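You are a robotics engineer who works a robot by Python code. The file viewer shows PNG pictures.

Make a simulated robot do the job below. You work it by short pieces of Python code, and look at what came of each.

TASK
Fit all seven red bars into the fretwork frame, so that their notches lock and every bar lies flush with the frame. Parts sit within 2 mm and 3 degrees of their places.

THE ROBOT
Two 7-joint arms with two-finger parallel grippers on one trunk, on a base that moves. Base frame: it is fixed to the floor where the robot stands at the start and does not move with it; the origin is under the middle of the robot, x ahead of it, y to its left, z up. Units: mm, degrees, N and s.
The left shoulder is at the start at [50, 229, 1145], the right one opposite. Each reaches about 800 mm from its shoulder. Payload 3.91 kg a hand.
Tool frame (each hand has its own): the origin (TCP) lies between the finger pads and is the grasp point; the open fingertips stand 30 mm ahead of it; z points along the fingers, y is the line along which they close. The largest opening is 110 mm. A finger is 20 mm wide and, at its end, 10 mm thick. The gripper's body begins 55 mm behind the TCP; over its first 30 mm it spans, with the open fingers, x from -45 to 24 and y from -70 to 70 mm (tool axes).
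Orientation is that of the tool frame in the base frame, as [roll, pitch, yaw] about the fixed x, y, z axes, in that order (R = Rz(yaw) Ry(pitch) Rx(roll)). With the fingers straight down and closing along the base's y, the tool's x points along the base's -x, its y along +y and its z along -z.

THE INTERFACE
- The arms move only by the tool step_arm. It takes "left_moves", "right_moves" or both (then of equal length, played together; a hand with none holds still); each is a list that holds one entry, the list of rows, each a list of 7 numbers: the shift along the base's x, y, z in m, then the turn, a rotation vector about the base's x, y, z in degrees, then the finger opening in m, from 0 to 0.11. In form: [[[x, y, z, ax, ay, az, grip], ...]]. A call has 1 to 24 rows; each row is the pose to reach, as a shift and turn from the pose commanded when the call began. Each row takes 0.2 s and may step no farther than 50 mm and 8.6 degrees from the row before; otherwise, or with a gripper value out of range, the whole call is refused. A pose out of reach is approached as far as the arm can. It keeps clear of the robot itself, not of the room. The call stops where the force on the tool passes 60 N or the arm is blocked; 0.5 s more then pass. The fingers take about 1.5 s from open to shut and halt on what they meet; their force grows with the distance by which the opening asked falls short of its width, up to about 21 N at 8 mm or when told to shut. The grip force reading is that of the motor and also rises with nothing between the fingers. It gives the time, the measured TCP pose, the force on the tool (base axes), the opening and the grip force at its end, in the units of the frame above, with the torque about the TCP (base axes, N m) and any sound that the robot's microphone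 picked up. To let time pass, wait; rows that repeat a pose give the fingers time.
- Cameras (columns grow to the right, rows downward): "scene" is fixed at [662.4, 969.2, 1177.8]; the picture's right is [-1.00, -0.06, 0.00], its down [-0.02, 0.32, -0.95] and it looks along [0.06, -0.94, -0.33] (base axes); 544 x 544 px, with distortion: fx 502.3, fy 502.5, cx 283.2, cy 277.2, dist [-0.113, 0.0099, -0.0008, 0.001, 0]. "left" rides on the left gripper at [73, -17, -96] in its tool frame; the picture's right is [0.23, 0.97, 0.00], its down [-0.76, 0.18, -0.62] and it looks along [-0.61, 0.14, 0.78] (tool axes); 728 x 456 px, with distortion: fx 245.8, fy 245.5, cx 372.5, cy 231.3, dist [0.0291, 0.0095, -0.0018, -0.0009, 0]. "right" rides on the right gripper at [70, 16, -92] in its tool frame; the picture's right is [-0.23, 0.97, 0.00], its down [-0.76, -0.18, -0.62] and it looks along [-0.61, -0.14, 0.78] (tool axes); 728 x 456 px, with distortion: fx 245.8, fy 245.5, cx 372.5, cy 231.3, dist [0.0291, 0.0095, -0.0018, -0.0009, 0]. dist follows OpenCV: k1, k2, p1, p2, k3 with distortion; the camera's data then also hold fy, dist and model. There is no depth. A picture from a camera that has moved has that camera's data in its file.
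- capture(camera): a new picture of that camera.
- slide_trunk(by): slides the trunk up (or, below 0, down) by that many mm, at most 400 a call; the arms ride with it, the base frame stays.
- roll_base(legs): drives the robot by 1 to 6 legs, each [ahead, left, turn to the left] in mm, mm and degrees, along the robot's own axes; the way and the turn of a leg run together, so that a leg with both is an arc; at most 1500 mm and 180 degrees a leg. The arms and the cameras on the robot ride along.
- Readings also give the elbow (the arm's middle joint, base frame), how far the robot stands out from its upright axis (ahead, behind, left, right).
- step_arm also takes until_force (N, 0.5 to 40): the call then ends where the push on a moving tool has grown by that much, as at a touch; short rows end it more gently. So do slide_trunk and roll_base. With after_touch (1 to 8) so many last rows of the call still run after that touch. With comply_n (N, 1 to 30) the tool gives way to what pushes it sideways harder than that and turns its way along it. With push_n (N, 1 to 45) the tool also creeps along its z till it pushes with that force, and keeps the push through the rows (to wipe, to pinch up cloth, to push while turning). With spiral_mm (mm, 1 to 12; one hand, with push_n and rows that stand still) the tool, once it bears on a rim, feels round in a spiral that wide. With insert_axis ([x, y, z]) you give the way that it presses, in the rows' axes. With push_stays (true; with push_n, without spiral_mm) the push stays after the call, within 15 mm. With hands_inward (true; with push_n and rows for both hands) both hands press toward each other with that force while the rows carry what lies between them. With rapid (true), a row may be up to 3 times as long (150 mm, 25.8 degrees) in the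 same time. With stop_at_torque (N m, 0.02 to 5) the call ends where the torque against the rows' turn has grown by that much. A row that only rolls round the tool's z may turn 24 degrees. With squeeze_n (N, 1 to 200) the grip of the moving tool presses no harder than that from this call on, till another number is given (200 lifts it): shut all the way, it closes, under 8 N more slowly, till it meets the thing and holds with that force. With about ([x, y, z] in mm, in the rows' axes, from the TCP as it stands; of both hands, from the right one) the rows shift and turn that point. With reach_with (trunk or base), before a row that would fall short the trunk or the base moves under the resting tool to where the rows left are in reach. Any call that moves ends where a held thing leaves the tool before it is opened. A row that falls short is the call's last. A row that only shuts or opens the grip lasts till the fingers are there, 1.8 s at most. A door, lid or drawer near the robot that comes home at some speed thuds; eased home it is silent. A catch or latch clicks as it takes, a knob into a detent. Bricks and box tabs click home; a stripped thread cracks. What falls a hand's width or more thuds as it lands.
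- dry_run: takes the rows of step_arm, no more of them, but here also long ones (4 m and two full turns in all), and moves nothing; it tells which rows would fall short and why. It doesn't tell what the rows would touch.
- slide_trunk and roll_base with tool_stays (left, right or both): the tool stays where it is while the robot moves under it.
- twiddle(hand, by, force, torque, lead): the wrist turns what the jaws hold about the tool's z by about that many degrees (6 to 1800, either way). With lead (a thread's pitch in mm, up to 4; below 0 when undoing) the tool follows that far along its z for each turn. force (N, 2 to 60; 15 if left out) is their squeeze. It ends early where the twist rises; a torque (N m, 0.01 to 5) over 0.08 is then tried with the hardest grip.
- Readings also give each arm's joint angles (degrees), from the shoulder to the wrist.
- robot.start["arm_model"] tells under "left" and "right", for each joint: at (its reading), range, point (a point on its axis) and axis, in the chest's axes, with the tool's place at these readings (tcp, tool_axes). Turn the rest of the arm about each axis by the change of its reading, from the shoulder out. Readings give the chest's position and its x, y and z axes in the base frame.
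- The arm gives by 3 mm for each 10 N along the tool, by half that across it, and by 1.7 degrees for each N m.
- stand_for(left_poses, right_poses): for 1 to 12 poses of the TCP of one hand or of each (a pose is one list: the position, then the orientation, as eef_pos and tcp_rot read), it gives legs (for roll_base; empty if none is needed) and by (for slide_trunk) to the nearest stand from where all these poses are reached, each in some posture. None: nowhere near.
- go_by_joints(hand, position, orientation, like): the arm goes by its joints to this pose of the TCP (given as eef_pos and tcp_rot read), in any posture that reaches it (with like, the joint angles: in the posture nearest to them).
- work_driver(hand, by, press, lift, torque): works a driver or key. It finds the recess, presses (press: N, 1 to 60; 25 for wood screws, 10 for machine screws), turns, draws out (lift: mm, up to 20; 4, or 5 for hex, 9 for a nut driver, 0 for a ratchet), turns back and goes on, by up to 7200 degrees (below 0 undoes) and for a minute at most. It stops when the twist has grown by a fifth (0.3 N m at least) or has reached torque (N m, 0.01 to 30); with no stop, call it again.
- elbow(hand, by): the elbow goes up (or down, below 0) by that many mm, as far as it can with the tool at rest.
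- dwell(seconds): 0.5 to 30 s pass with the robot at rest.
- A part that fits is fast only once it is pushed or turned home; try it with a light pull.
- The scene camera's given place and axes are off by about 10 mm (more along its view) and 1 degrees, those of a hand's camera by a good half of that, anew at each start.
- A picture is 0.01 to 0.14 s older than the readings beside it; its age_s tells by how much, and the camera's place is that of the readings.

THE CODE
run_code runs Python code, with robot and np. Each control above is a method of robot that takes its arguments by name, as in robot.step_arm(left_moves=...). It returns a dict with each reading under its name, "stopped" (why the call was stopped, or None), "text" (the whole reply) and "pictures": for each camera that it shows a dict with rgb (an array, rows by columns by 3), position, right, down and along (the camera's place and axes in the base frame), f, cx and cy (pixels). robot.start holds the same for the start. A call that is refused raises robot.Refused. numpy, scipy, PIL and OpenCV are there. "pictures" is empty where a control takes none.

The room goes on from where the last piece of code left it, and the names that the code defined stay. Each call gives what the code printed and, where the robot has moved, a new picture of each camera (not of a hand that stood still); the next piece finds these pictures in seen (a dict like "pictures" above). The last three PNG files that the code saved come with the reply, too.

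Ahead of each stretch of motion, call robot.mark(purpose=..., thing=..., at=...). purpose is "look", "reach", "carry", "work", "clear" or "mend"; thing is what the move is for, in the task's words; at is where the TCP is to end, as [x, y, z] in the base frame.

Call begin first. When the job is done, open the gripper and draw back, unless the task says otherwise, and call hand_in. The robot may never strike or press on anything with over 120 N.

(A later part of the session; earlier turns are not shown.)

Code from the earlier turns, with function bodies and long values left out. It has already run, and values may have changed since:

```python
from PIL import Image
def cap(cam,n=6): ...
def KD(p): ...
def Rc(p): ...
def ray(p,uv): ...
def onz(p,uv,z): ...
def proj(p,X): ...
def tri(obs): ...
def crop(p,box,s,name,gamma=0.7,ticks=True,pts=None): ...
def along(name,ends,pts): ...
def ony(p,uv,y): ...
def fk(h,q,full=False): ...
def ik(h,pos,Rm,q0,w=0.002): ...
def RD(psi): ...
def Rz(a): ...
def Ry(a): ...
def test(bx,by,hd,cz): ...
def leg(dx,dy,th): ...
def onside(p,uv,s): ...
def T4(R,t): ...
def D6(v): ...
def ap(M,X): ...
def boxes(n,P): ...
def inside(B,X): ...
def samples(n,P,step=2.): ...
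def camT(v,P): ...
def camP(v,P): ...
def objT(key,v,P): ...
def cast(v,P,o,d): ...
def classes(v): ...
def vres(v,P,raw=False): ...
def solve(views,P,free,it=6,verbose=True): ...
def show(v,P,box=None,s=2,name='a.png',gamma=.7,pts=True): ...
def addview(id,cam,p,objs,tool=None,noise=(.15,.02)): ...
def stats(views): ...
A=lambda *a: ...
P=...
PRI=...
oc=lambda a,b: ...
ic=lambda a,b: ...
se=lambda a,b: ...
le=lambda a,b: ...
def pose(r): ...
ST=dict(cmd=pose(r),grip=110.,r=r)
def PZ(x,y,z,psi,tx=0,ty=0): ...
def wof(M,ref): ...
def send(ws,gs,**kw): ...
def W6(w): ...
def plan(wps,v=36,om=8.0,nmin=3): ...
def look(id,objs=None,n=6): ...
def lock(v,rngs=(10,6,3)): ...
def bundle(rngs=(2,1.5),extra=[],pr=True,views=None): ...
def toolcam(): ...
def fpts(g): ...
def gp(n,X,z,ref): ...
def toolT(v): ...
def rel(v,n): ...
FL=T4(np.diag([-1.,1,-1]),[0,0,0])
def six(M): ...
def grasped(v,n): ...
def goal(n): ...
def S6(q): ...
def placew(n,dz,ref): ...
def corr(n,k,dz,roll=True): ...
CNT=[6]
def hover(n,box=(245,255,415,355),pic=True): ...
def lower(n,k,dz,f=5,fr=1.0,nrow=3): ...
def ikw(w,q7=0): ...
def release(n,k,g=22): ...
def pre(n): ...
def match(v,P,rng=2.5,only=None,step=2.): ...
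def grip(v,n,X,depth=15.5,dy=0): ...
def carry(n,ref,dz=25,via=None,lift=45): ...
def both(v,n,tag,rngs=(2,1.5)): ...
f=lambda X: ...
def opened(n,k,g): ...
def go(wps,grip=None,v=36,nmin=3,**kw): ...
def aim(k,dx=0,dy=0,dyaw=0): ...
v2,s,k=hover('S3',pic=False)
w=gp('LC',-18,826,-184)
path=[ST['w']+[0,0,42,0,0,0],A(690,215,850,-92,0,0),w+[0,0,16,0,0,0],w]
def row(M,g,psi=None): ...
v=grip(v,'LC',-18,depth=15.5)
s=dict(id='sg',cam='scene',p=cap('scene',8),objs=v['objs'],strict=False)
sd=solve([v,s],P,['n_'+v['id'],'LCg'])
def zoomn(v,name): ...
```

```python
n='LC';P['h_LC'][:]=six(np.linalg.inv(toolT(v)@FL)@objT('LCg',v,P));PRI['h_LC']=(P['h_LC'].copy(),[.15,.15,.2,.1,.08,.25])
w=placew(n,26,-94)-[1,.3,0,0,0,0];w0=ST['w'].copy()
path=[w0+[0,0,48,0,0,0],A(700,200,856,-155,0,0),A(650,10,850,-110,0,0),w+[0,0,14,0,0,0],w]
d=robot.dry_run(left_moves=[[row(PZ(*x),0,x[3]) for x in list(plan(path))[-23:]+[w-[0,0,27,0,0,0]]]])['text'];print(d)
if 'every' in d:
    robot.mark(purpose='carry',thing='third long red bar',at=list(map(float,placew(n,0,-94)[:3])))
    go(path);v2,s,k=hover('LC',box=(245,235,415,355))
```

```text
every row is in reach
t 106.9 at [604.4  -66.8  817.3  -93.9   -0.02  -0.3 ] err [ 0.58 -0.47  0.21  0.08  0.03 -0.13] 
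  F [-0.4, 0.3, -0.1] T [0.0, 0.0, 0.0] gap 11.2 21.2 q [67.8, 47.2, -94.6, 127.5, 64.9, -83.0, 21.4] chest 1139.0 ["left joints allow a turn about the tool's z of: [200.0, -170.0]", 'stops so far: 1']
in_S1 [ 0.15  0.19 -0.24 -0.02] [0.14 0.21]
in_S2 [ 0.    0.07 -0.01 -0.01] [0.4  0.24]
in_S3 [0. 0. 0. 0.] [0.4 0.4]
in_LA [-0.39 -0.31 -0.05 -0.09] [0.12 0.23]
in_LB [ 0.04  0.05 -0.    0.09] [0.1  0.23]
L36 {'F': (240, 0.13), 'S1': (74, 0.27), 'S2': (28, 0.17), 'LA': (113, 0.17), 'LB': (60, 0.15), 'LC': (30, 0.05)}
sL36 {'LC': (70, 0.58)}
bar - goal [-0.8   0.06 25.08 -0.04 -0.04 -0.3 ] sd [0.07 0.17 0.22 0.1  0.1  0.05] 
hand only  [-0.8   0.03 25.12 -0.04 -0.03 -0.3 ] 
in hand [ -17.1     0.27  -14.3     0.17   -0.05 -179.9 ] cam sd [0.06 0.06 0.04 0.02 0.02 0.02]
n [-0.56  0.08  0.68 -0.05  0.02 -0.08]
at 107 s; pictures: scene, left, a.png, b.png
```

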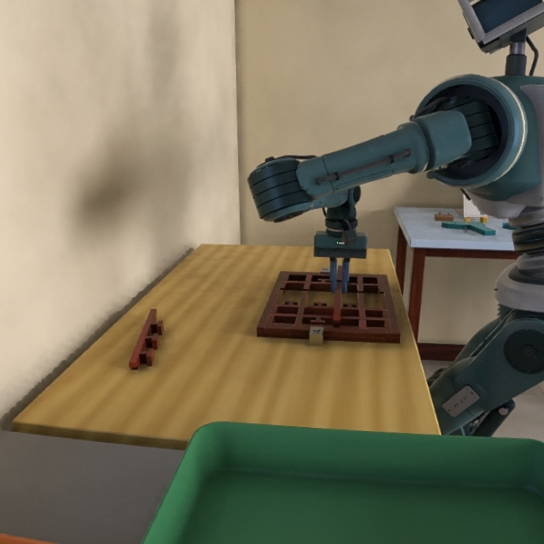

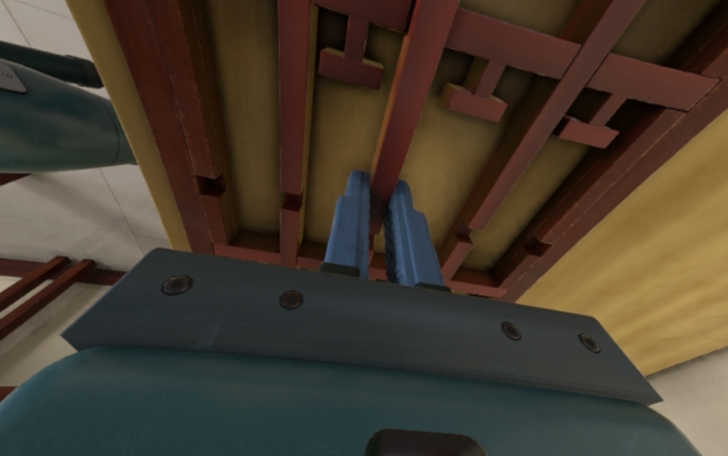

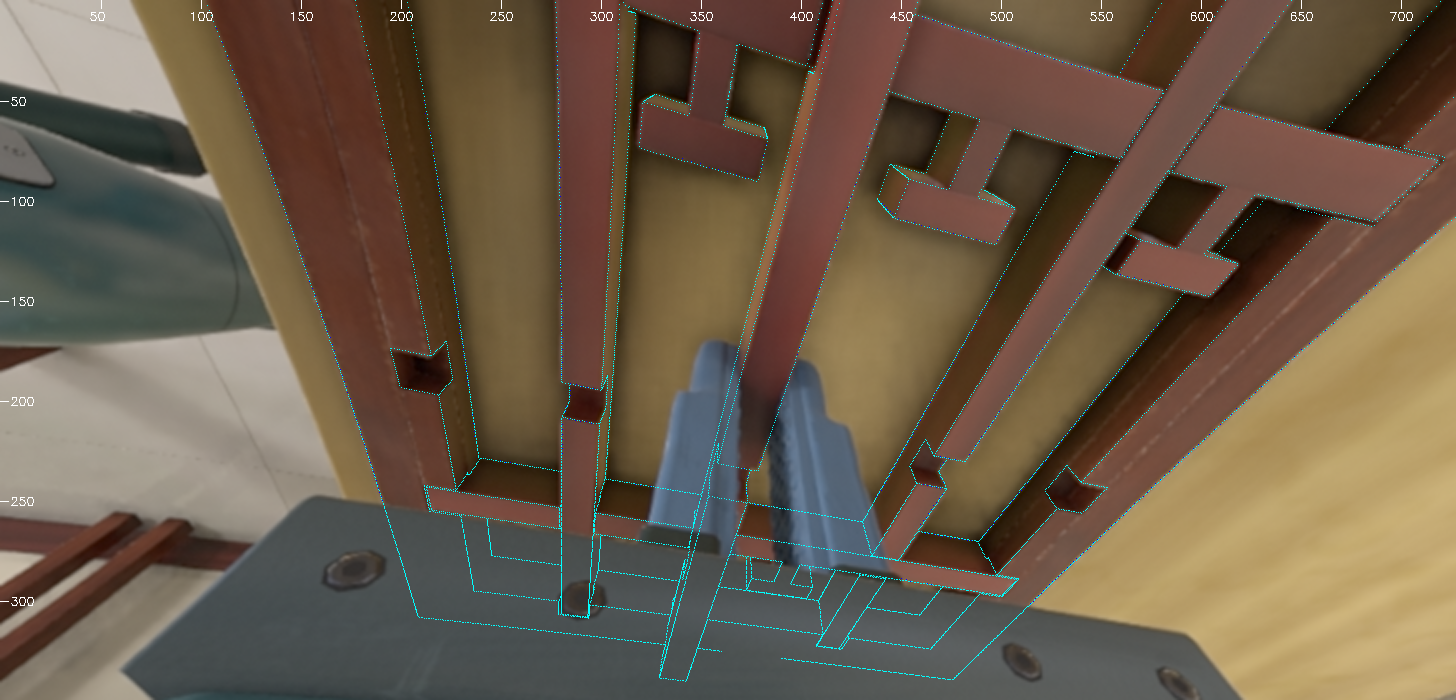

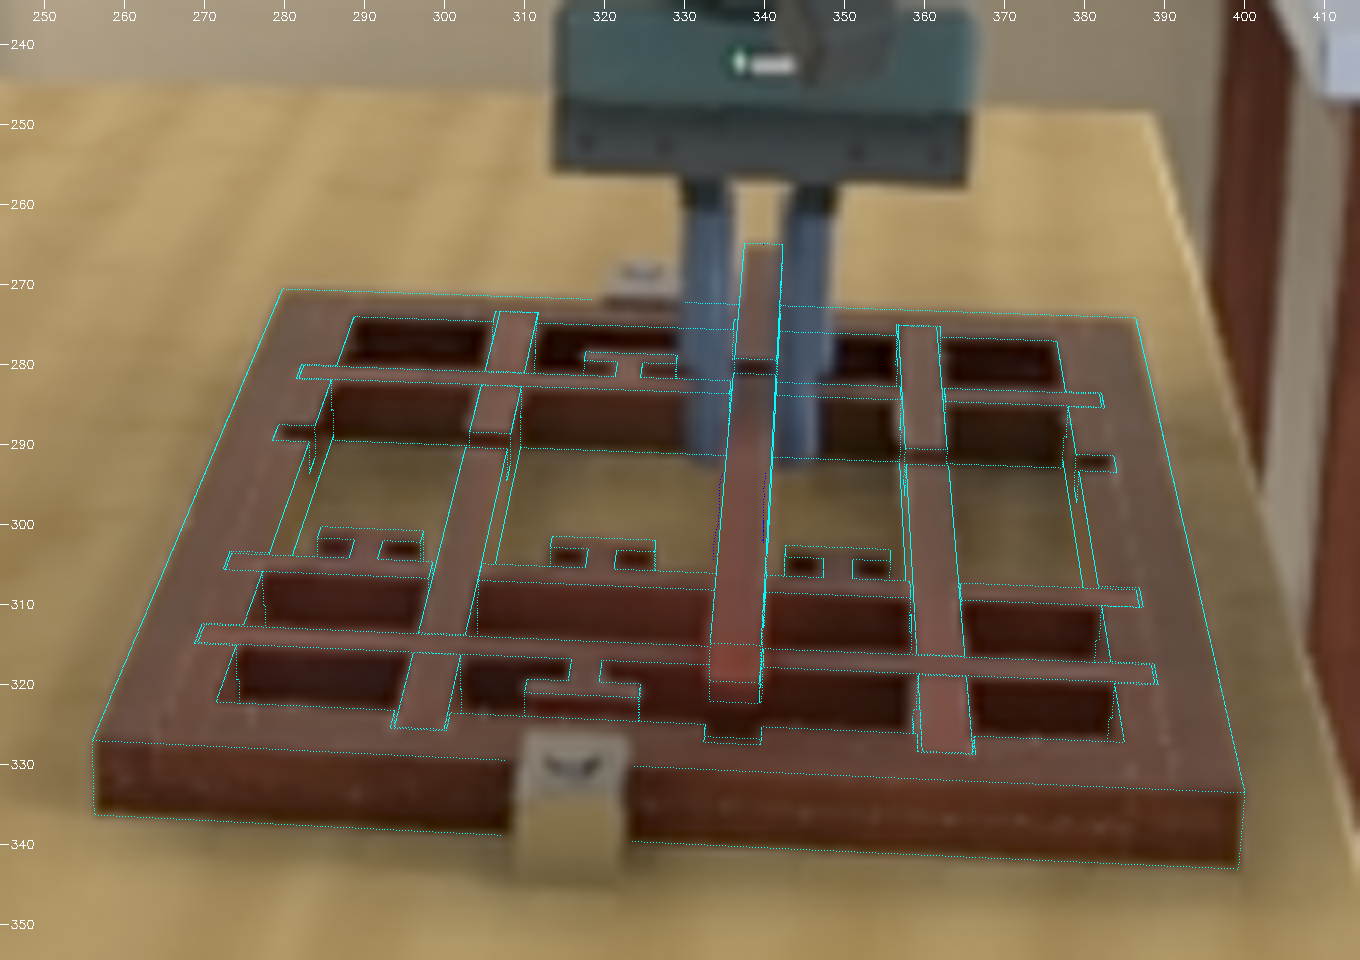

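```python
PRI['h_LC']=(P['h_LC'].copy(),[.05,.05,.05,.03,.03,.05])
aim(k,-.1,.15,0)
lower('LC',k,12.5,fr=.9,f=4)
v2,s,k=hover('LC',pic=False)
```

```text
t 108.2 at [604.9  -67.4  803.6  -94.    -0.02  -0.3 ] err [ 0.36 -1.12 -0.9  -0.29  0.06 -0.14] 
  F [0.6, -0.2, -0.8] T [-0.01, -0.02, -0.01] gap 11.2 21.2 q [66.4, 46.8, -95.4, 126.0, 63.1, -81.8, 20.9] chest 1139.0 ["left joints allow a turn about the tool's z of: [200.0, -170.0]", 'stops so far: 1']
in_S1 [-0.11  0.12 -0.17  0.11] [0.16 0.21]
in_S2 [ 0.    0.04 -0.   -0.03] [0.4  0.26]
in_S3 [0. 0. 0. 0.] [0.4 0.4]
in_LA [-0.44 -0.24 -0.02 -0.09] [0.13 0.23]
in_LB [ 0.08  0.12 -0.01 -0.01] [0.1  0.23]
L37 {'F': (215, 0.07), 'S1': (55, 0.27), 'S2': (16, 0.1), 'LA': (67, 0.13), 'LB': (60, 0.17), 'LC': (30, 0.12)}
sL37 {'LC': (33, 0.22)}
bar - goal [ 0.17 -0.46 12.38 -0.02  0.01 -0.39] sd [0.07 0.17 0.22 0.1  0.1  0.05] 
hand only  [ 0.16 -0.5  12.44 -0.03  0.02 -0.37] 
in hand [ -17.1     0.28  -14.3     0.17   -0.06 -179.92] cam sd [0.05 0.06 0.03 0.02 0.01 0.02]
n [-1.05 -0.21  0.15 -0.    0.05  0.02]
at 108 s; pictures: scene, left
```

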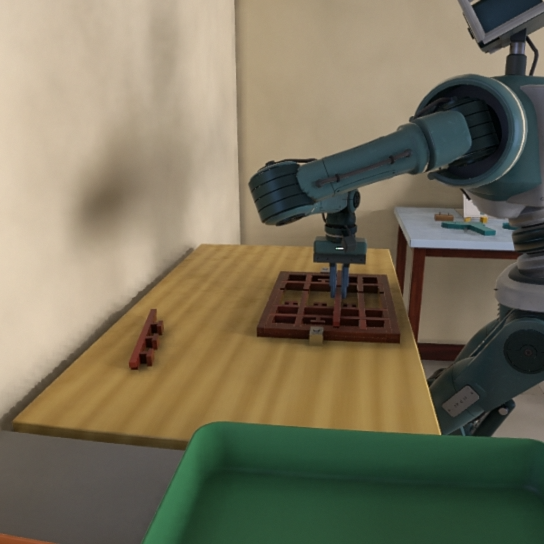

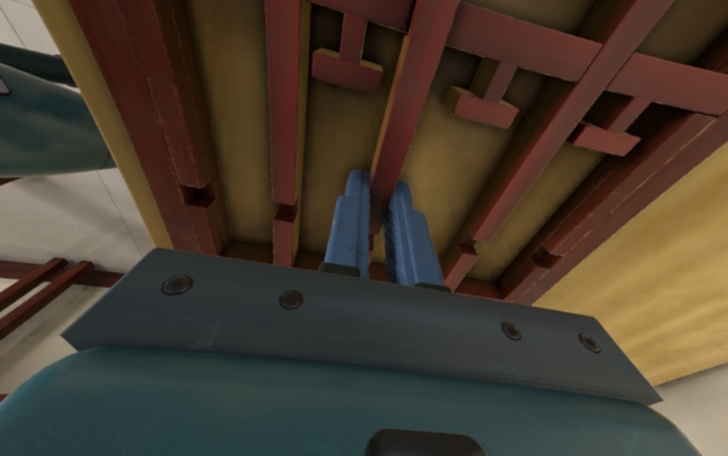

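```python
aim(k,-.05,.15,0)
lower('LC',k,11.3,fr=.85,f=4,nrow=1)
v2,s,k=hover('LC',pic=False)
```

```text
t 109.1 at [604.9  -65.9  802.7  -93.5   -0.11  -0.09] err [ 0.41 -0.15 -0.69 -0.11 -0.04  0.07] 
  F [0.1, -0.6, -0.2] T [0.02, 0.0, -0.04] gap 11.2 20.4 q [66.2, 46.8, -95.4, 126.0, 62.9, -81.7, 21.5] chest 1139.0 ["left joints allow a turn about the tool's z of: [200.0, -170.0]", 'stops so far: 1']
in_S1 [-0.07  0.07 -0.23  0.2 ] [0.16 0.21]
in_S2 [ 0.    0.02 -0.   -0.03] [0.4  0.26]
in_S3 [0. 0. 0. 0.] [0.4 0.4]
in_LA [-0.49 -0.28 -0.03 -0.09] [0.13 0.23]
in_LB [ 0.    0.13 -0.01 -0.04] [0.1  0.23]
L38 {'F': (221, 0.07), 'S1': (56, 0.27), 'S2': (19, 0.13), 'LA': (74, 0.13), 'LB': (59, 0.13), 'LC': (31, 0.12)}
sL38 {'LC': (24, 0.32)}
bar - goal [-0.47 -0.24 11.3  -0.01  0.01  0.17] sd [0.07 0.17 0.22 0.1  0.1  0.05] 
hand only  [-0.47 -0.28 11.35 -0.02  0.03  0.19] 
in hand [ -17.1     0.28  -14.3     0.17   -0.06 -179.92] cam sd [0.05 0.06 0.03 0.02 0.01 0.02]
n [ 1.19  0.33 -0.14 -0.03  0.06 -0.06]
at 109 s; pictures: scene
```

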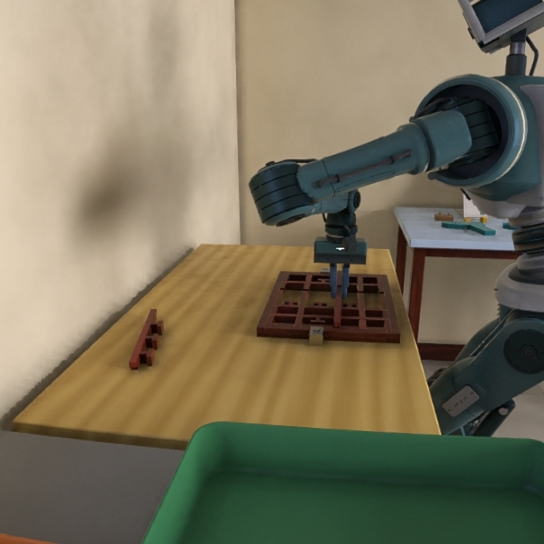

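```python
aim(k,-.05,.15,0)
lower('LC',k,-1.2,fr=.65,f=5,nrow=7)
v2,s,k=hover('LC',box=(245,235,415,355))
```

```text
t 110.9 at [604.2  -65.6  792.6  -93.6   -0.21  -0.19] err [-0.54 -0.1   1.74 -0.1  -0.16 -0.02] 
  F [-0.3, 2.0, 2.4] T [-0.14, 0.05, -0.03] gap 11.2 21.4 q [65.0, 46.6, -96.1, 124.8, 61.4, -80.6, 21.0] chest 1139.0 ["left joints allow a turn about the tool's z of: [210.0, -180.0]", 'stops so far: 1']
in_S1 [-0.06  0.31 -0.02  0.1 ] [0.12 0.21]
in_S2 [-0.    0.07 -0.   -0.  ] [0.4  0.25]
in_S3 [0. 0. 0. 0.] [0.4 0.4]
in_LA [-0.25 -0.34 -0.14 -0.03] [0.11 0.23]
in_LB [ 0.13  0.04 -0.01 -0.01] [0.08 0.22]
L39 {'F': (213, 0.07), 'S1': (66, 0.23), 'S2': (22, 0.13), 'LA': (106, 0.17), 'LB': (59, 0.13), 'LC': (32, 0.07)}
sL39 {'LC': (3, 0.22)}
bar - goal [ 0.42 -0.09  0.26  0.02  0.05  0.06] sd [0.06 0.17 0.22 0.1  0.1  0.05] 
hand only  [ 0.43 -0.08  0.25  0.02  0.07  0.09] 
in hand [ -17.1     0.31  -14.29    0.17   -0.06 -179.95] cam sd [0.04 0.04 0.03 0.02 0.01 0.01]
n [ 1.12 -0.53 -0.78 -0.07  0.06 -0.07]
at 111 s; pictures: scene, left, a.png, b.png
```

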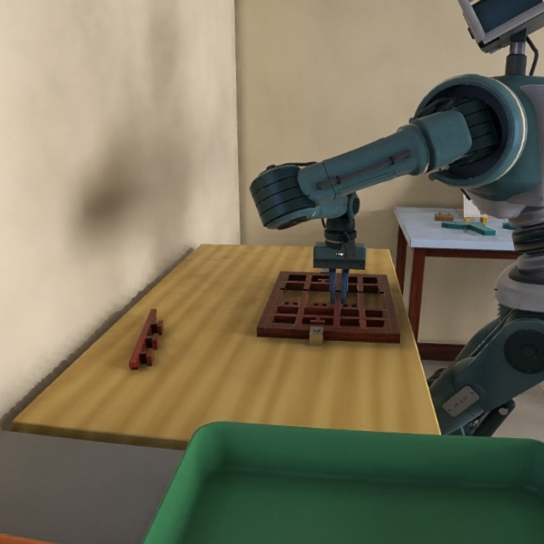

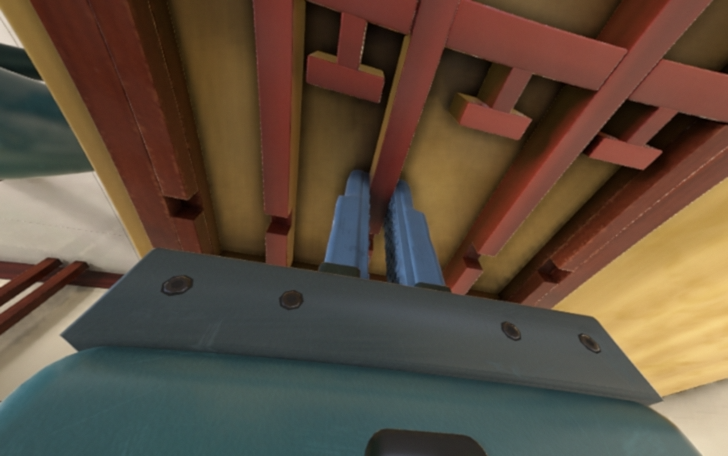

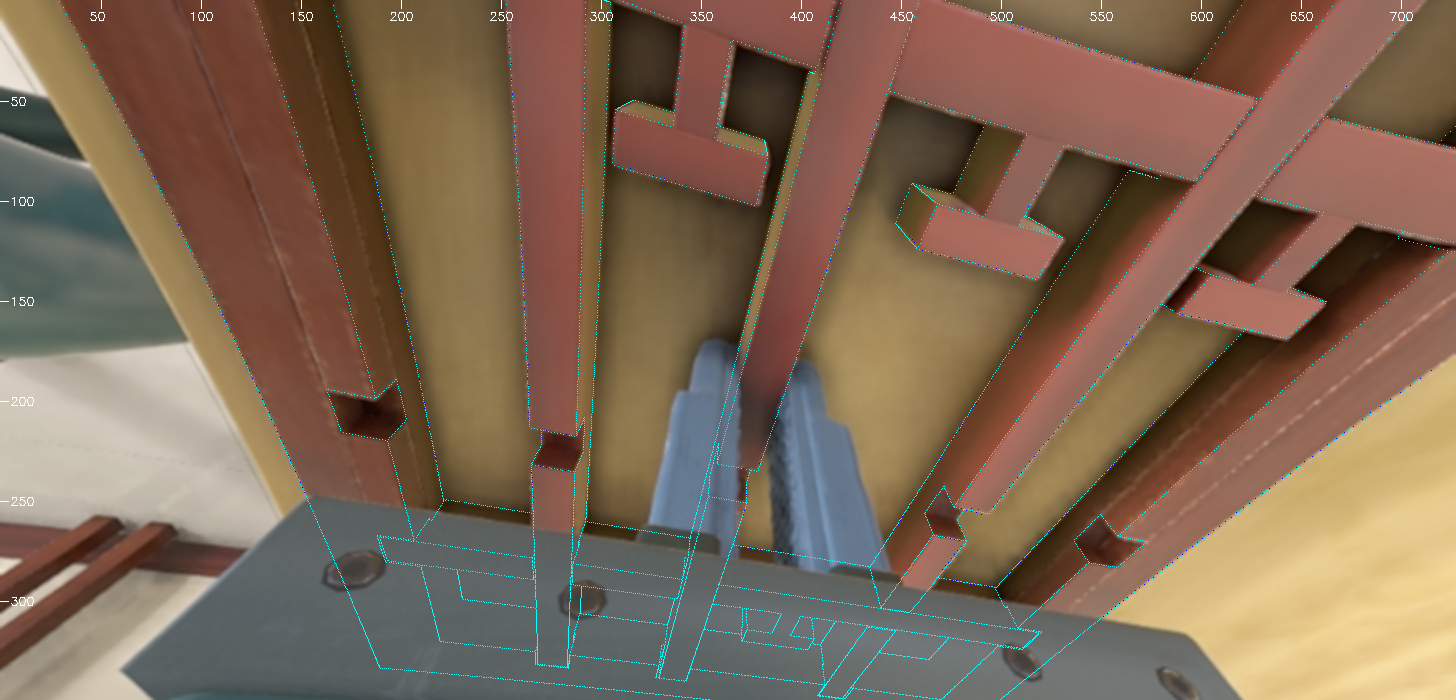

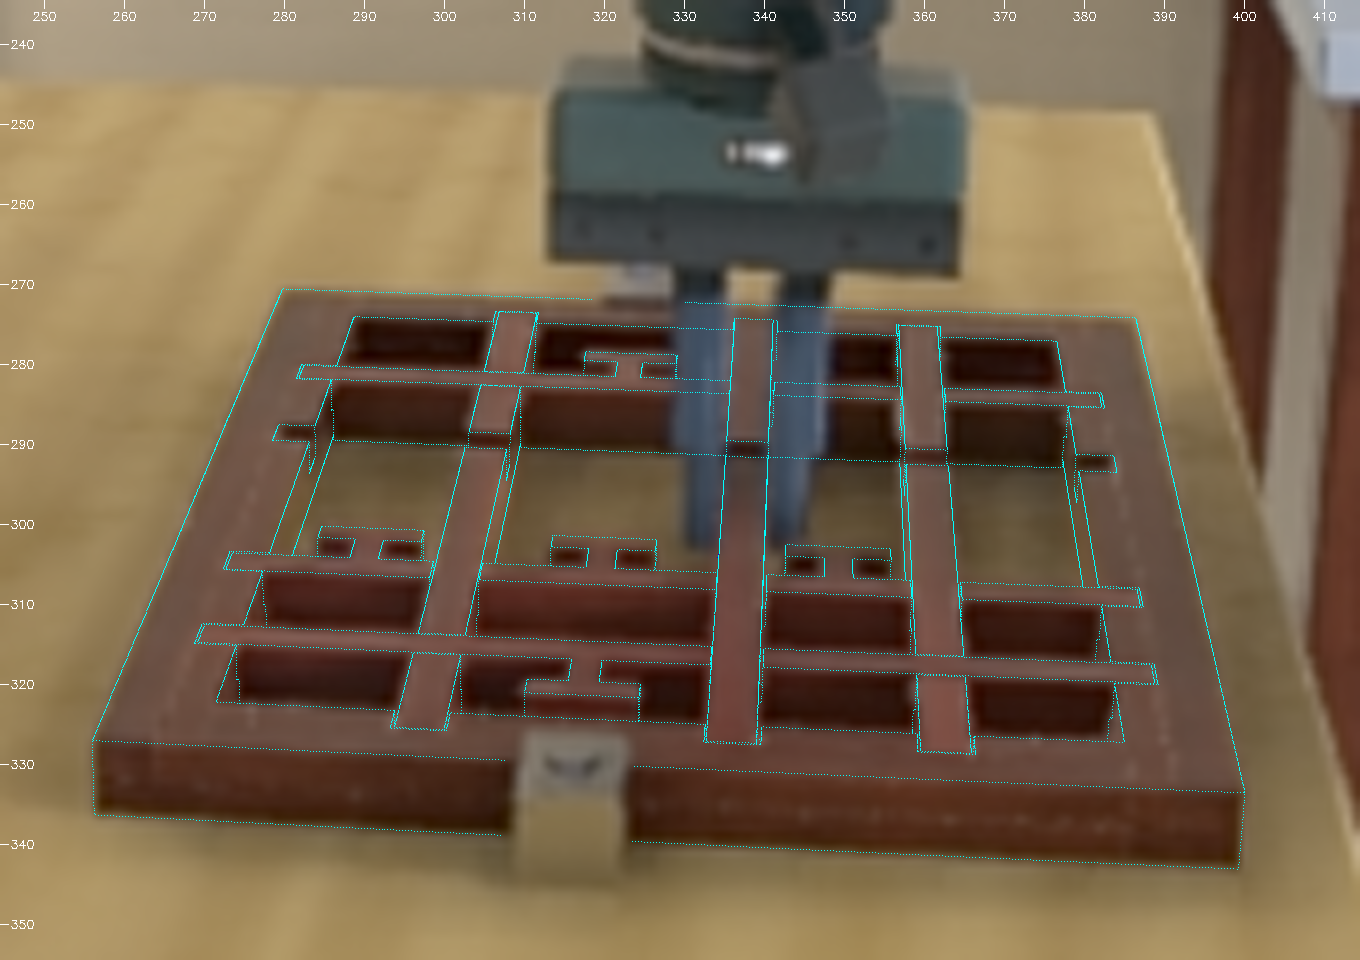

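```python
release('LC',k,22)
w=gp('S4',3.5,817,-82);w[0]-=.5
robot.mark(purpose='reach',thing='last short red bar',at=[float(w[0]),float(w[1]),795])
go([ST['w']+[0,0,40,0,0,0],w+[0,0,20,0,0,0],w],grip=17)
v=pre('S4');match(v,P,1.5);print(rel(v,'S4'))
g=ST['r']['left_finger_gap']
crop(v['p'],(320,150,440,250),10,'b.png',pts=proj(toolcam(),[[10,b*(g/2+t),z] for b in (1,-1) for t in (0,10,12) for z in (30,25,20,15,10)]))
```

```text
t 111.6 at [605.2  -65.2  789.6  -93.6   -0.21  -0.09] err [ 0.83 -0.03 -1.68 -0.1  -0.15  0.08] 
  F [-0.2, 0.3, -0.6] T [-0.02, 0.02, -0.01] gap 22.3 0.0 q [64.9, 46.7, -96.2, 124.8, 61.3, -80.5, 21.0] chest 1138.9 ["left joints allow a turn about the tool's z of: [210.0, -180.0]", 'stops so far: 1']
t 115.7 at [974.1  154.9  815.5  -81.8   -0.21   0.07] err [ 0.92 -0.69 -1.5  -0.22 -0.21  0.07] 
  F [-0.7, 0.1, -0.3] T [0.01, 0.02, 0.03] gap 17.1 0.1 q [71.6, 58.6, -85.9, 51.9, 89.8, -75.0, -55.9] chest 1139.2 ["left joints allow a turn about the tool's z of: [110.0, -220.0]", 'stops so far: 1']
L40 own offset [ 1.29  0.05 -0.13  0.01  0.09 -0.1 ]
L40 {'F': (95, 0.07), 'S4': (112, 0.14)}
tip in bar [  3.24  -0.49   9.34 179.71   0.23  -0.02]
[  3.24  -0.49   9.34 179.71   0.23  -0.02]
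at 116 s; pictures: scene, left, a.png, b.png
```

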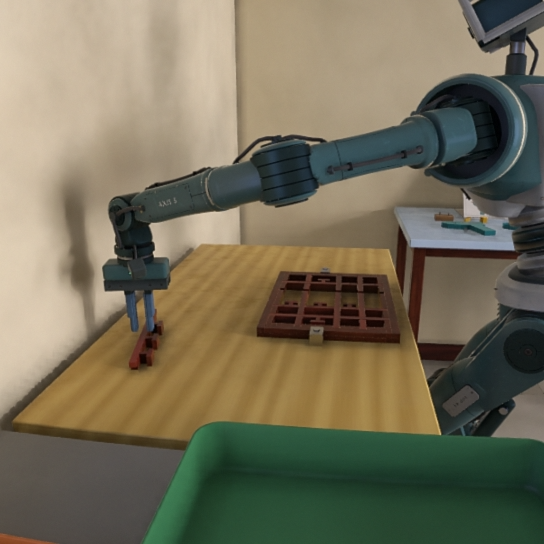

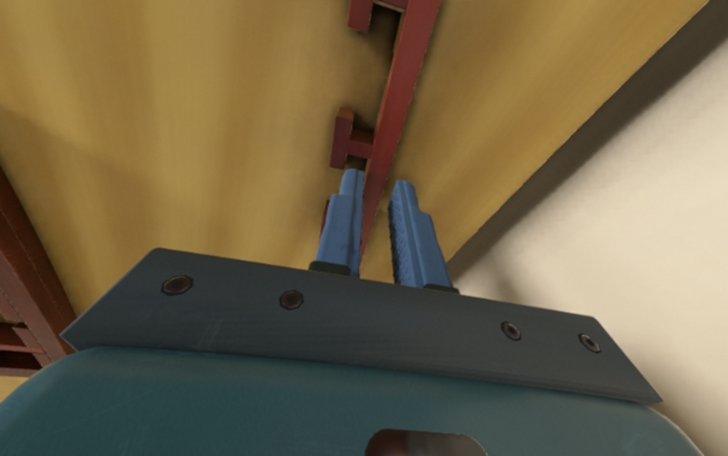

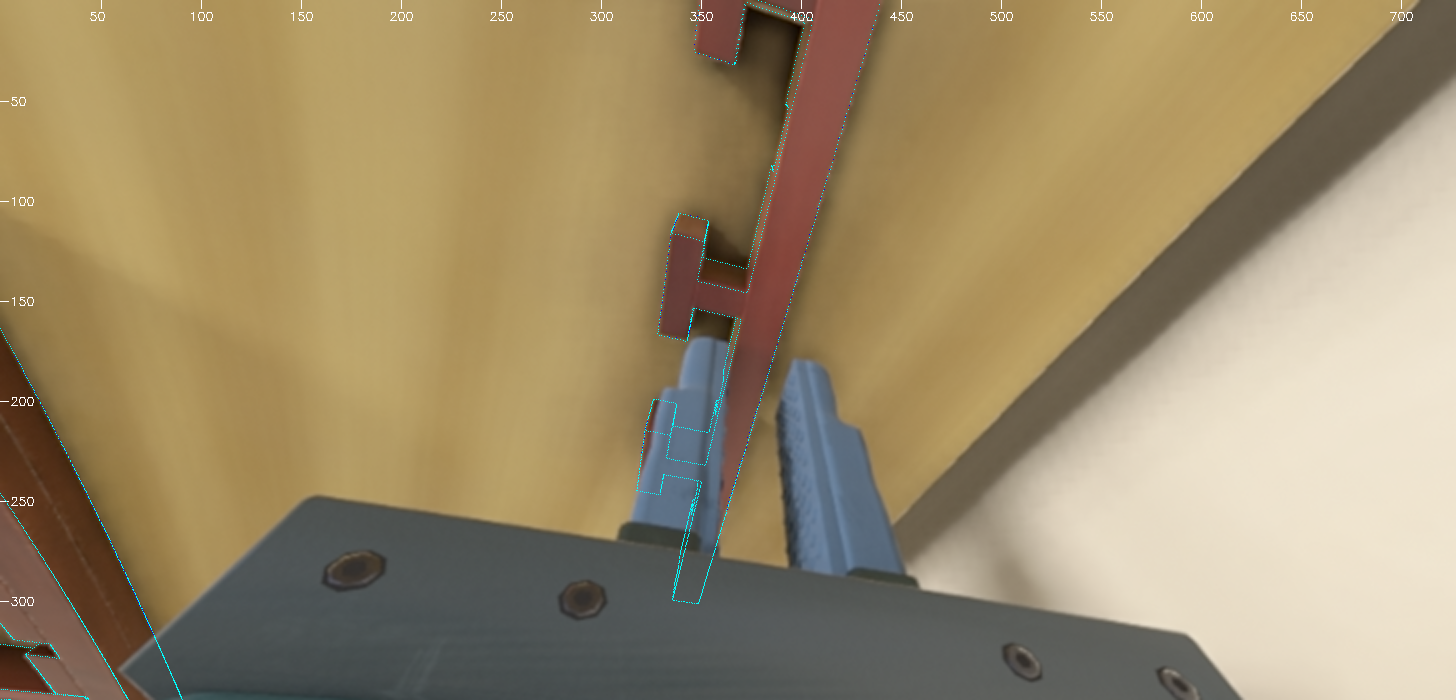

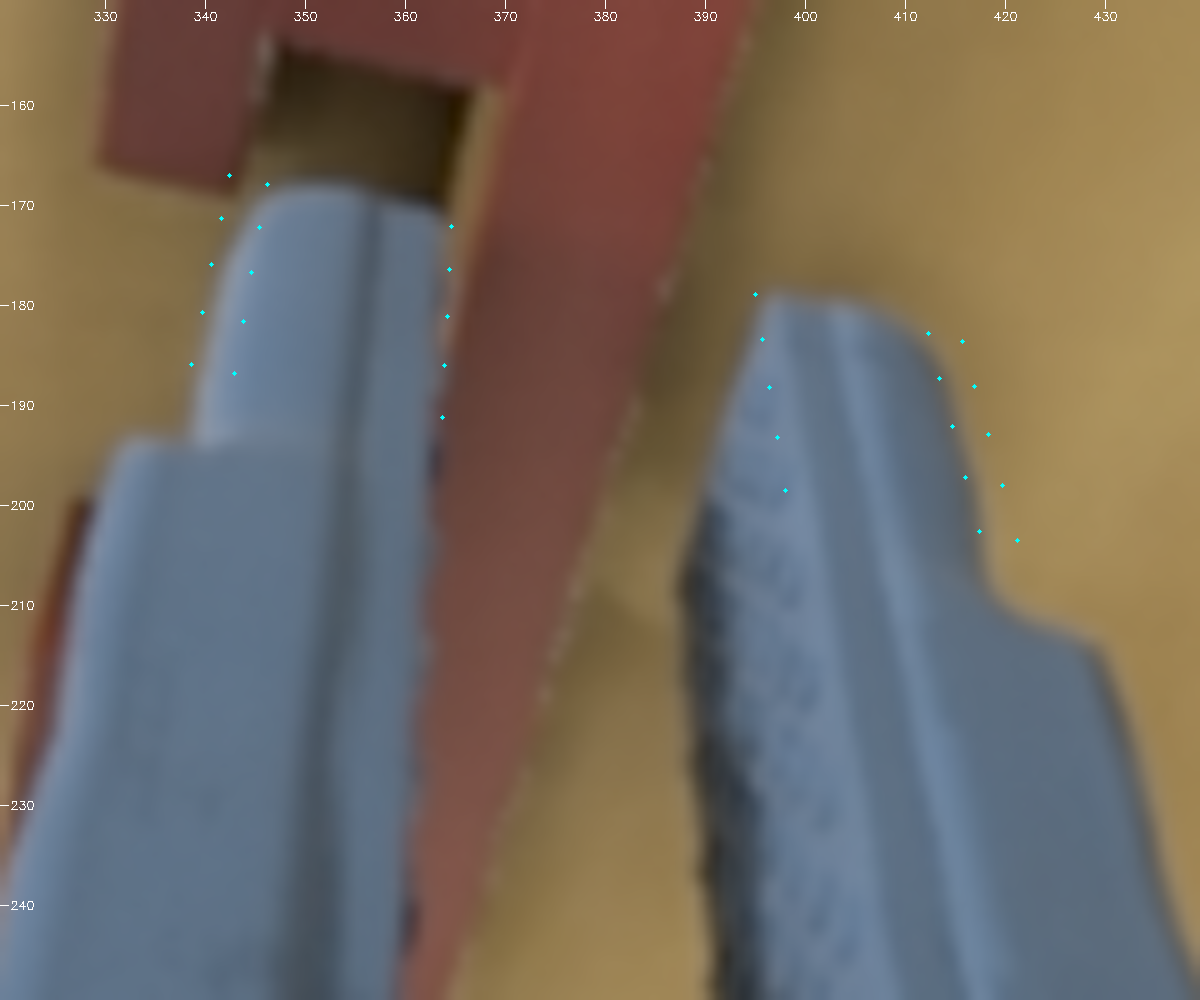

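```python
t=rel(v,'S4'); w=ST['w']+[*(Rz(P['S4'][2])@(A(3.5,-1.15,-12.5)-t[:3])),.2,0,0]
w1=w.copy();w1[2]=ST['w'][2]-3
r=send([w1+(w-w1)*u for u in np.linspace(0,1,6)],[17]*6,until_force=4)
if not r['stopped']:
    v=pre('S4')
    send([ST['w']],[0]); CNT[0]+=1; v=look('L%d'%CNT[0]);PRI['n_'+v['id']]=(0,[1,1,1,.1,.1,.1]);PRI['S4g']=(P['S4'].copy(),[1,1,1]);grasped(v,'S4');show(v,P,(0,0,728,350),2,name='a.png')
```

```text
t 117.2 at [973.6  157.   793.5  -81.3   -0.2   -0.03] err [-0.2   1.05 -1.66  0.08 -0.2  -0.03] 
  F [-0.1, -0.3, 0.6] T [0.02, 0.0, 0.0] gap 17.1 0.1 q [69.1, 56.8, -85.5, 48.7, 90.2, -72.6, -56.8] chest 1139.2 ["left joints allow a turn about the tool's z of: [110.0, -220.0]", 'stops so far: 1']
L41 own offset [ 0.43 -0.75 -0.69  0.01 -0.02  0.12]
L41 {'F': (72, 0.07), 'S4': (102, 0.13)}
tip in bar [   3.82   -1.25  -12.23 -179.71    0.08    0.09]
t 117.8 at [973.4  156.9  793.7  -81.3   -0.1   -0.02] err [-0.4   0.95 -1.46  0.08 -0.1  -0.02] 
  F [0.5, -0.5, 0.2] T [-0.02, 0.01, -0.01] gap 11.3 21.5 q [69.1, 56.8, -85.5, 48.8, 90.1, -72.7, -56.8] chest 1139.2 ['left_mean force: [0.06, 0.13, 0.62]', 'right_mean force: [-0.25, -0.01, 0.22]', "left joints allow a turn about the tool's z of: [110.0, -220.0]", 'stops so far: 1']
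L42 {'F': (73, 0.08), 'S4': (99, 0.13)}
moved [1.24 0.43 0.1 ] in hand [  3.83   0.33 -17.7   -0.07  -0.05 179.86] n [ 0.21 -0.52 -0.81  0.05 -0.02  0.07]
at 118 s; pictures: scene, left, a.png
```

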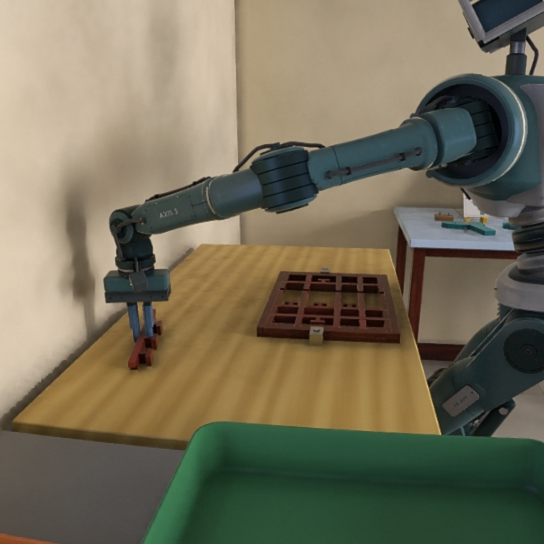

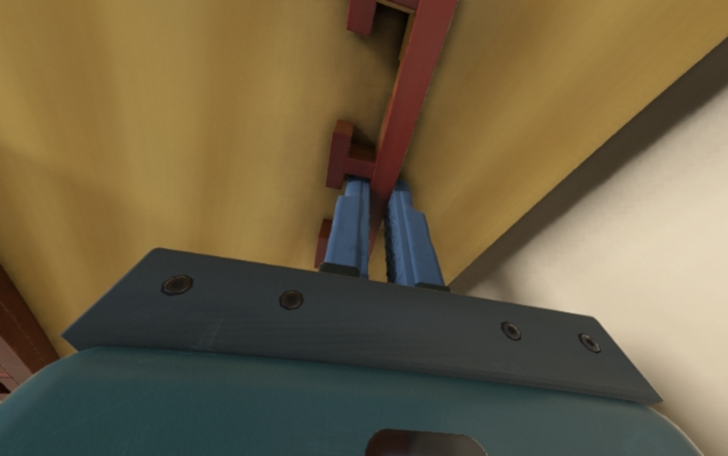

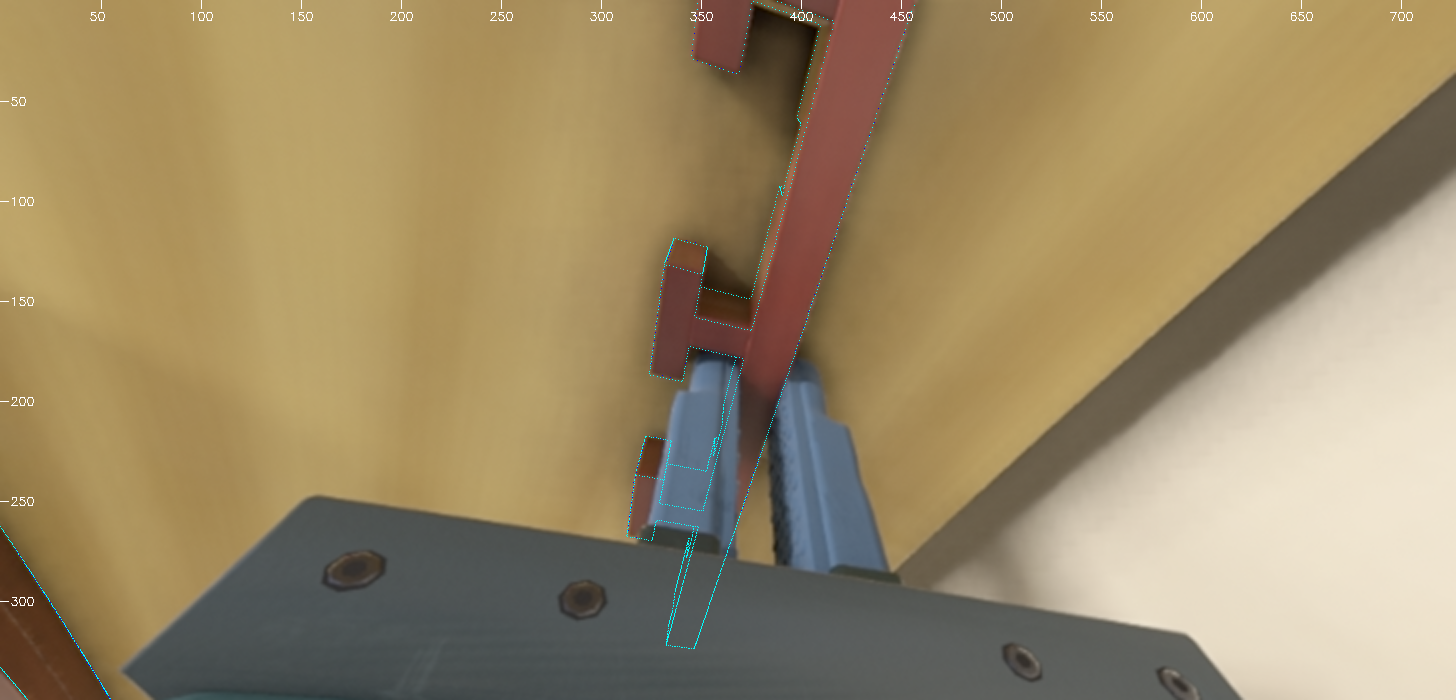

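```python
n='S4';PRI['h_S4']=(P['h_S4'].copy(),[.15,.15,.2,.2,.1,.2])
w=placew(n,26,-184)-[1.2,.3,0,0,0,0];w0=ST['w'].copy()
path=[w0+[0,0,45,0,0,0],A(800,35,858,-130,0,0),w+[0,0,15,0,0,0],w]
d=robot.dry_run(left_moves=[[row(PZ(*x),0,x[3]) for x in list(plan(path))[-23:]+[w-[0,0,27,0,0,0]]]])['text'];print(d)
if 'every' in d:
    robot.mark(purpose='carry',thing='last short red bar',at=list(map(float,placew(n,0,-184)[:3])))
    go(path);v2,s,k=hover('S4')
```

```text
every row is in reach
t 122.3 at [ 622.9   -92.7   822.1  -183.6    -0.09    0.21] err [ 0.55 -0.51  1.56 -0.05 -0.16  0.16] 
  F [0.0, 1.1, -0.1] T [-0.02, -0.02, -0.02] gap 11.2 20.9 q [72.2, 43.5, -96.2, 121.2, 69.4, -81.1, -70.6] chest 1138.3 ["left joints allow a turn about the tool's z of: [100.0, -260.0]", 'stops so far: 1']
in_S1 [-0.    0.52  0.02  0.07] [0.4  0.18]
in_S2 [ 0.09  0.59 -0.06  0.02] [0.23 0.13]
in_S3 [ 0.    0.14 -0.    0.06] [0.4  0.18]
in_LA [-0.75  0.    0.01  0.08] [0.21 0.4 ]
in_LB [ 0.19 -0.   -0.03 -0.08] [0.22 0.4 ]
in_LC [ 0.5  -0.   -0.05  0.01] [0.21 0.4 ]
L43 {'F': (137, 0.08), 'S1': (31, 0.08), 'S2': (46, 0.13), 'S3': (13, 0.37), 'S4': (84, 0.12), 'LA': (23, 0.37), 'LB': (67, 0.18), 'LC': (86, 0.17)}
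sL43 {'S4': (27, 0.17)}
bar - goal [-0.78  0.04 25.56 -0.21 -0.02  0.01] sd [0.05 0.05 0.11 0.09 0.08 0.03] 
hand only  [-0.8   0.06 25.55 -0.19  0.06 -0.01] 
in hand [  4.08   0.4  -17.75  -0.15  -0.19 179.91] cam sd [0.05 0.05 0.03 0.01 0.02 0.01]
n [-0.13 -0.26  0.18  0.02  0.   -0.06]
at 122 s; pictures: scene, left, a.png, b.png
```

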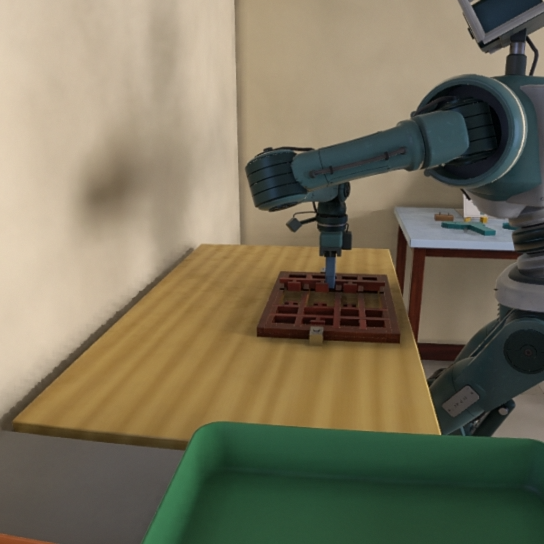

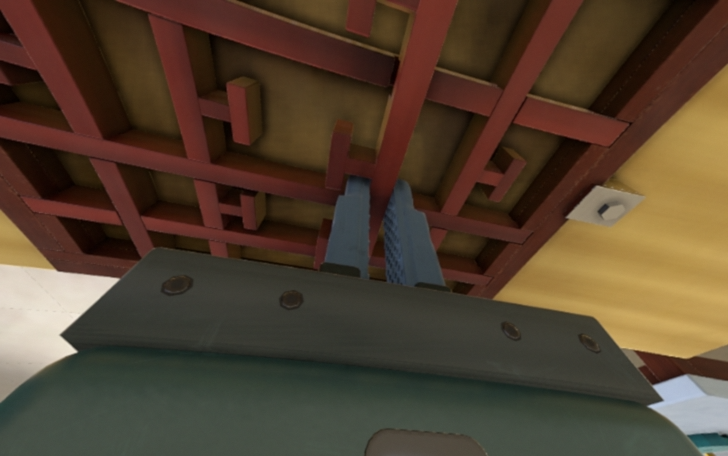

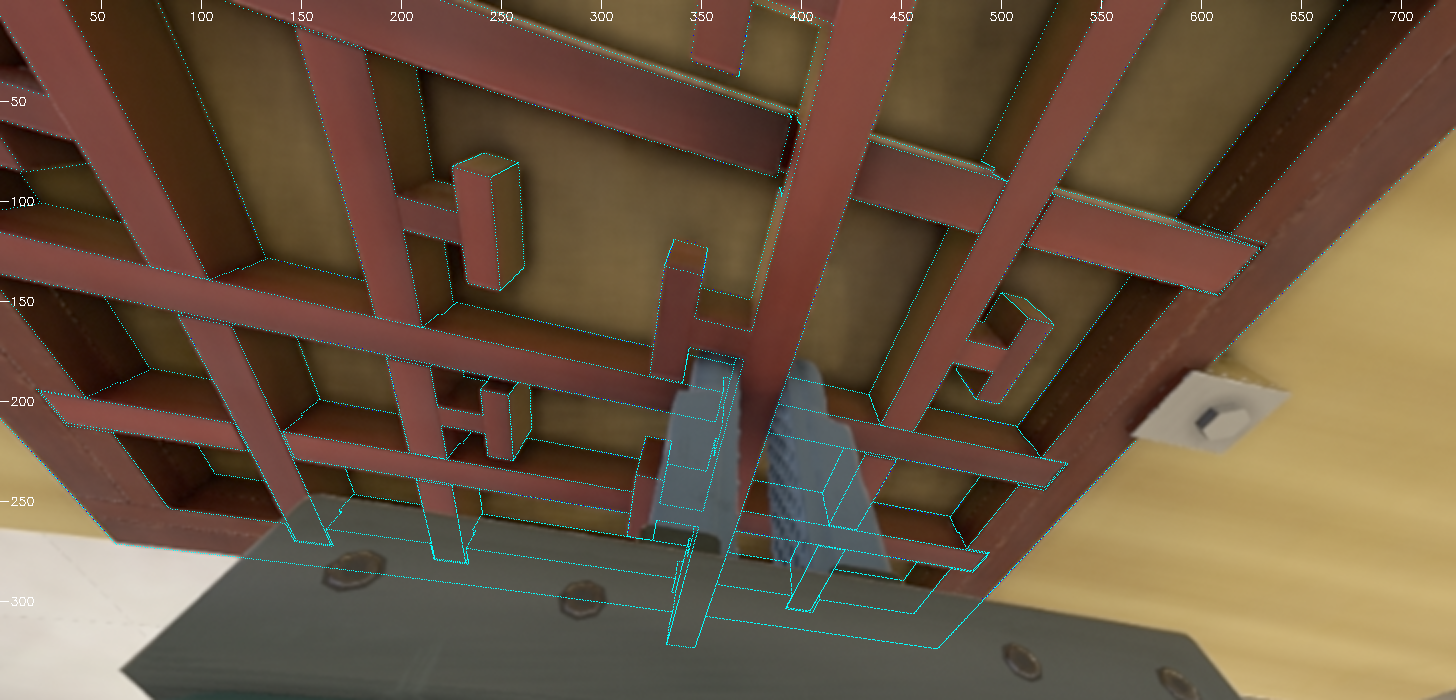

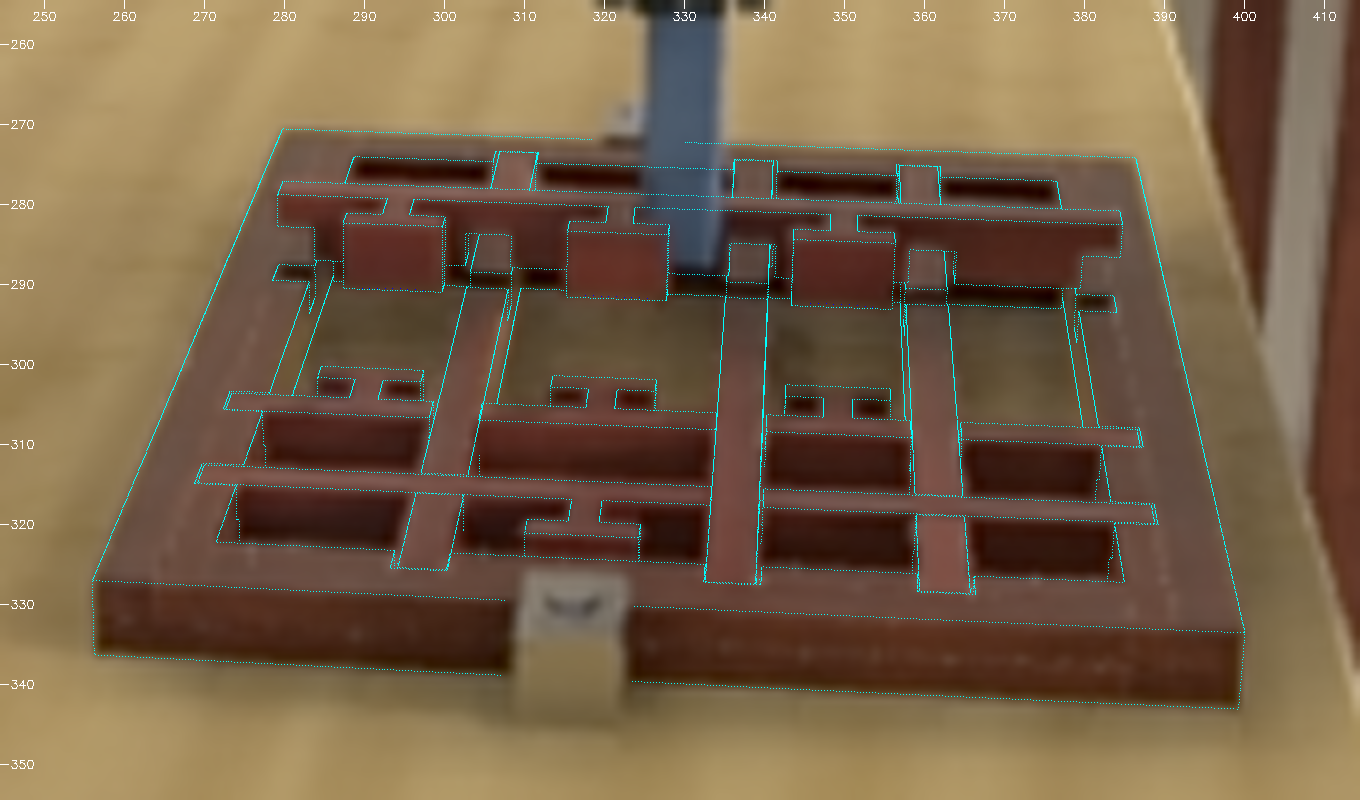

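```python
PRI['h_S4']=(P['h_S4'].copy(),[.05,.05,.05,.03,.03,.05])
aim(k,-.05,-.1,0)
lower('S4',k,11.8,fr=.7,f=4)
v2,s,k=hover('S4',pic=False)
```

```text
t 123.5 at [ 621.7   -93.2   808.1  -183.6    -0.12   -0.29] err [-1.16 -0.87  1.32 -0.05 -0.19 -0.32] 
  F [0.8, -0.1, 0.1] T [0.0, -0.01, 0.0] gap 11.2 20.9 q [70.8, 42.9, -97.2, 120.0, 67.0, -80.0, -70.4] chest 1138.3 ["left joints allow a turn about the tool's z of: [110.0, -270.0]", 'stops so far: 1']
in_S1 [0.3  0.54 0.01 0.04] [0.32 0.16]
in_S2 [-0.06  0.64 -0.08  0.  ] [0.22 0.12]
in_S3 [-0.    0.31 -0.01  0.15] [0.4  0.16]
in_LA [-0.78 -0.    0.01  0.03] [0.19 0.4 ]
in_LB [ 0.04 -0.   -0.   -0.02] [0.22 0.4 ]
in_LC [ 0.43  0.   -0.09 -0.  ] [0.2 0.4]
L44 {'F': (125, 0.13), 'S1': (33, 0.08), 'S2': (62, 0.15), 'S3': (23, 0.27), 'S4': (88, 0.17), 'LA': (46, 0.23), 'LB': (42, 0.13), 'LC': (96, 0.17)}
sL44 {'S4': (42, 0.28)}
bar - goal [-0.47 -0.84 11.79 -0.23 -0.46 -0.01] sd [0.05 0.04 0.11 0.09 0.08 0.03] 
hand only  [-0.45 -0.84 11.67 -0.23 -0.48 -0.02] 
in hand [  4.09   0.39 -17.75  -0.15  -0.2  179.95] cam sd [0.04 0.05 0.03 0.01 0.02 0.01]
n [ 0.17  0.29  0.1   0.01 -0.02  0.02]
at 124 s; pictures: scene, left
```

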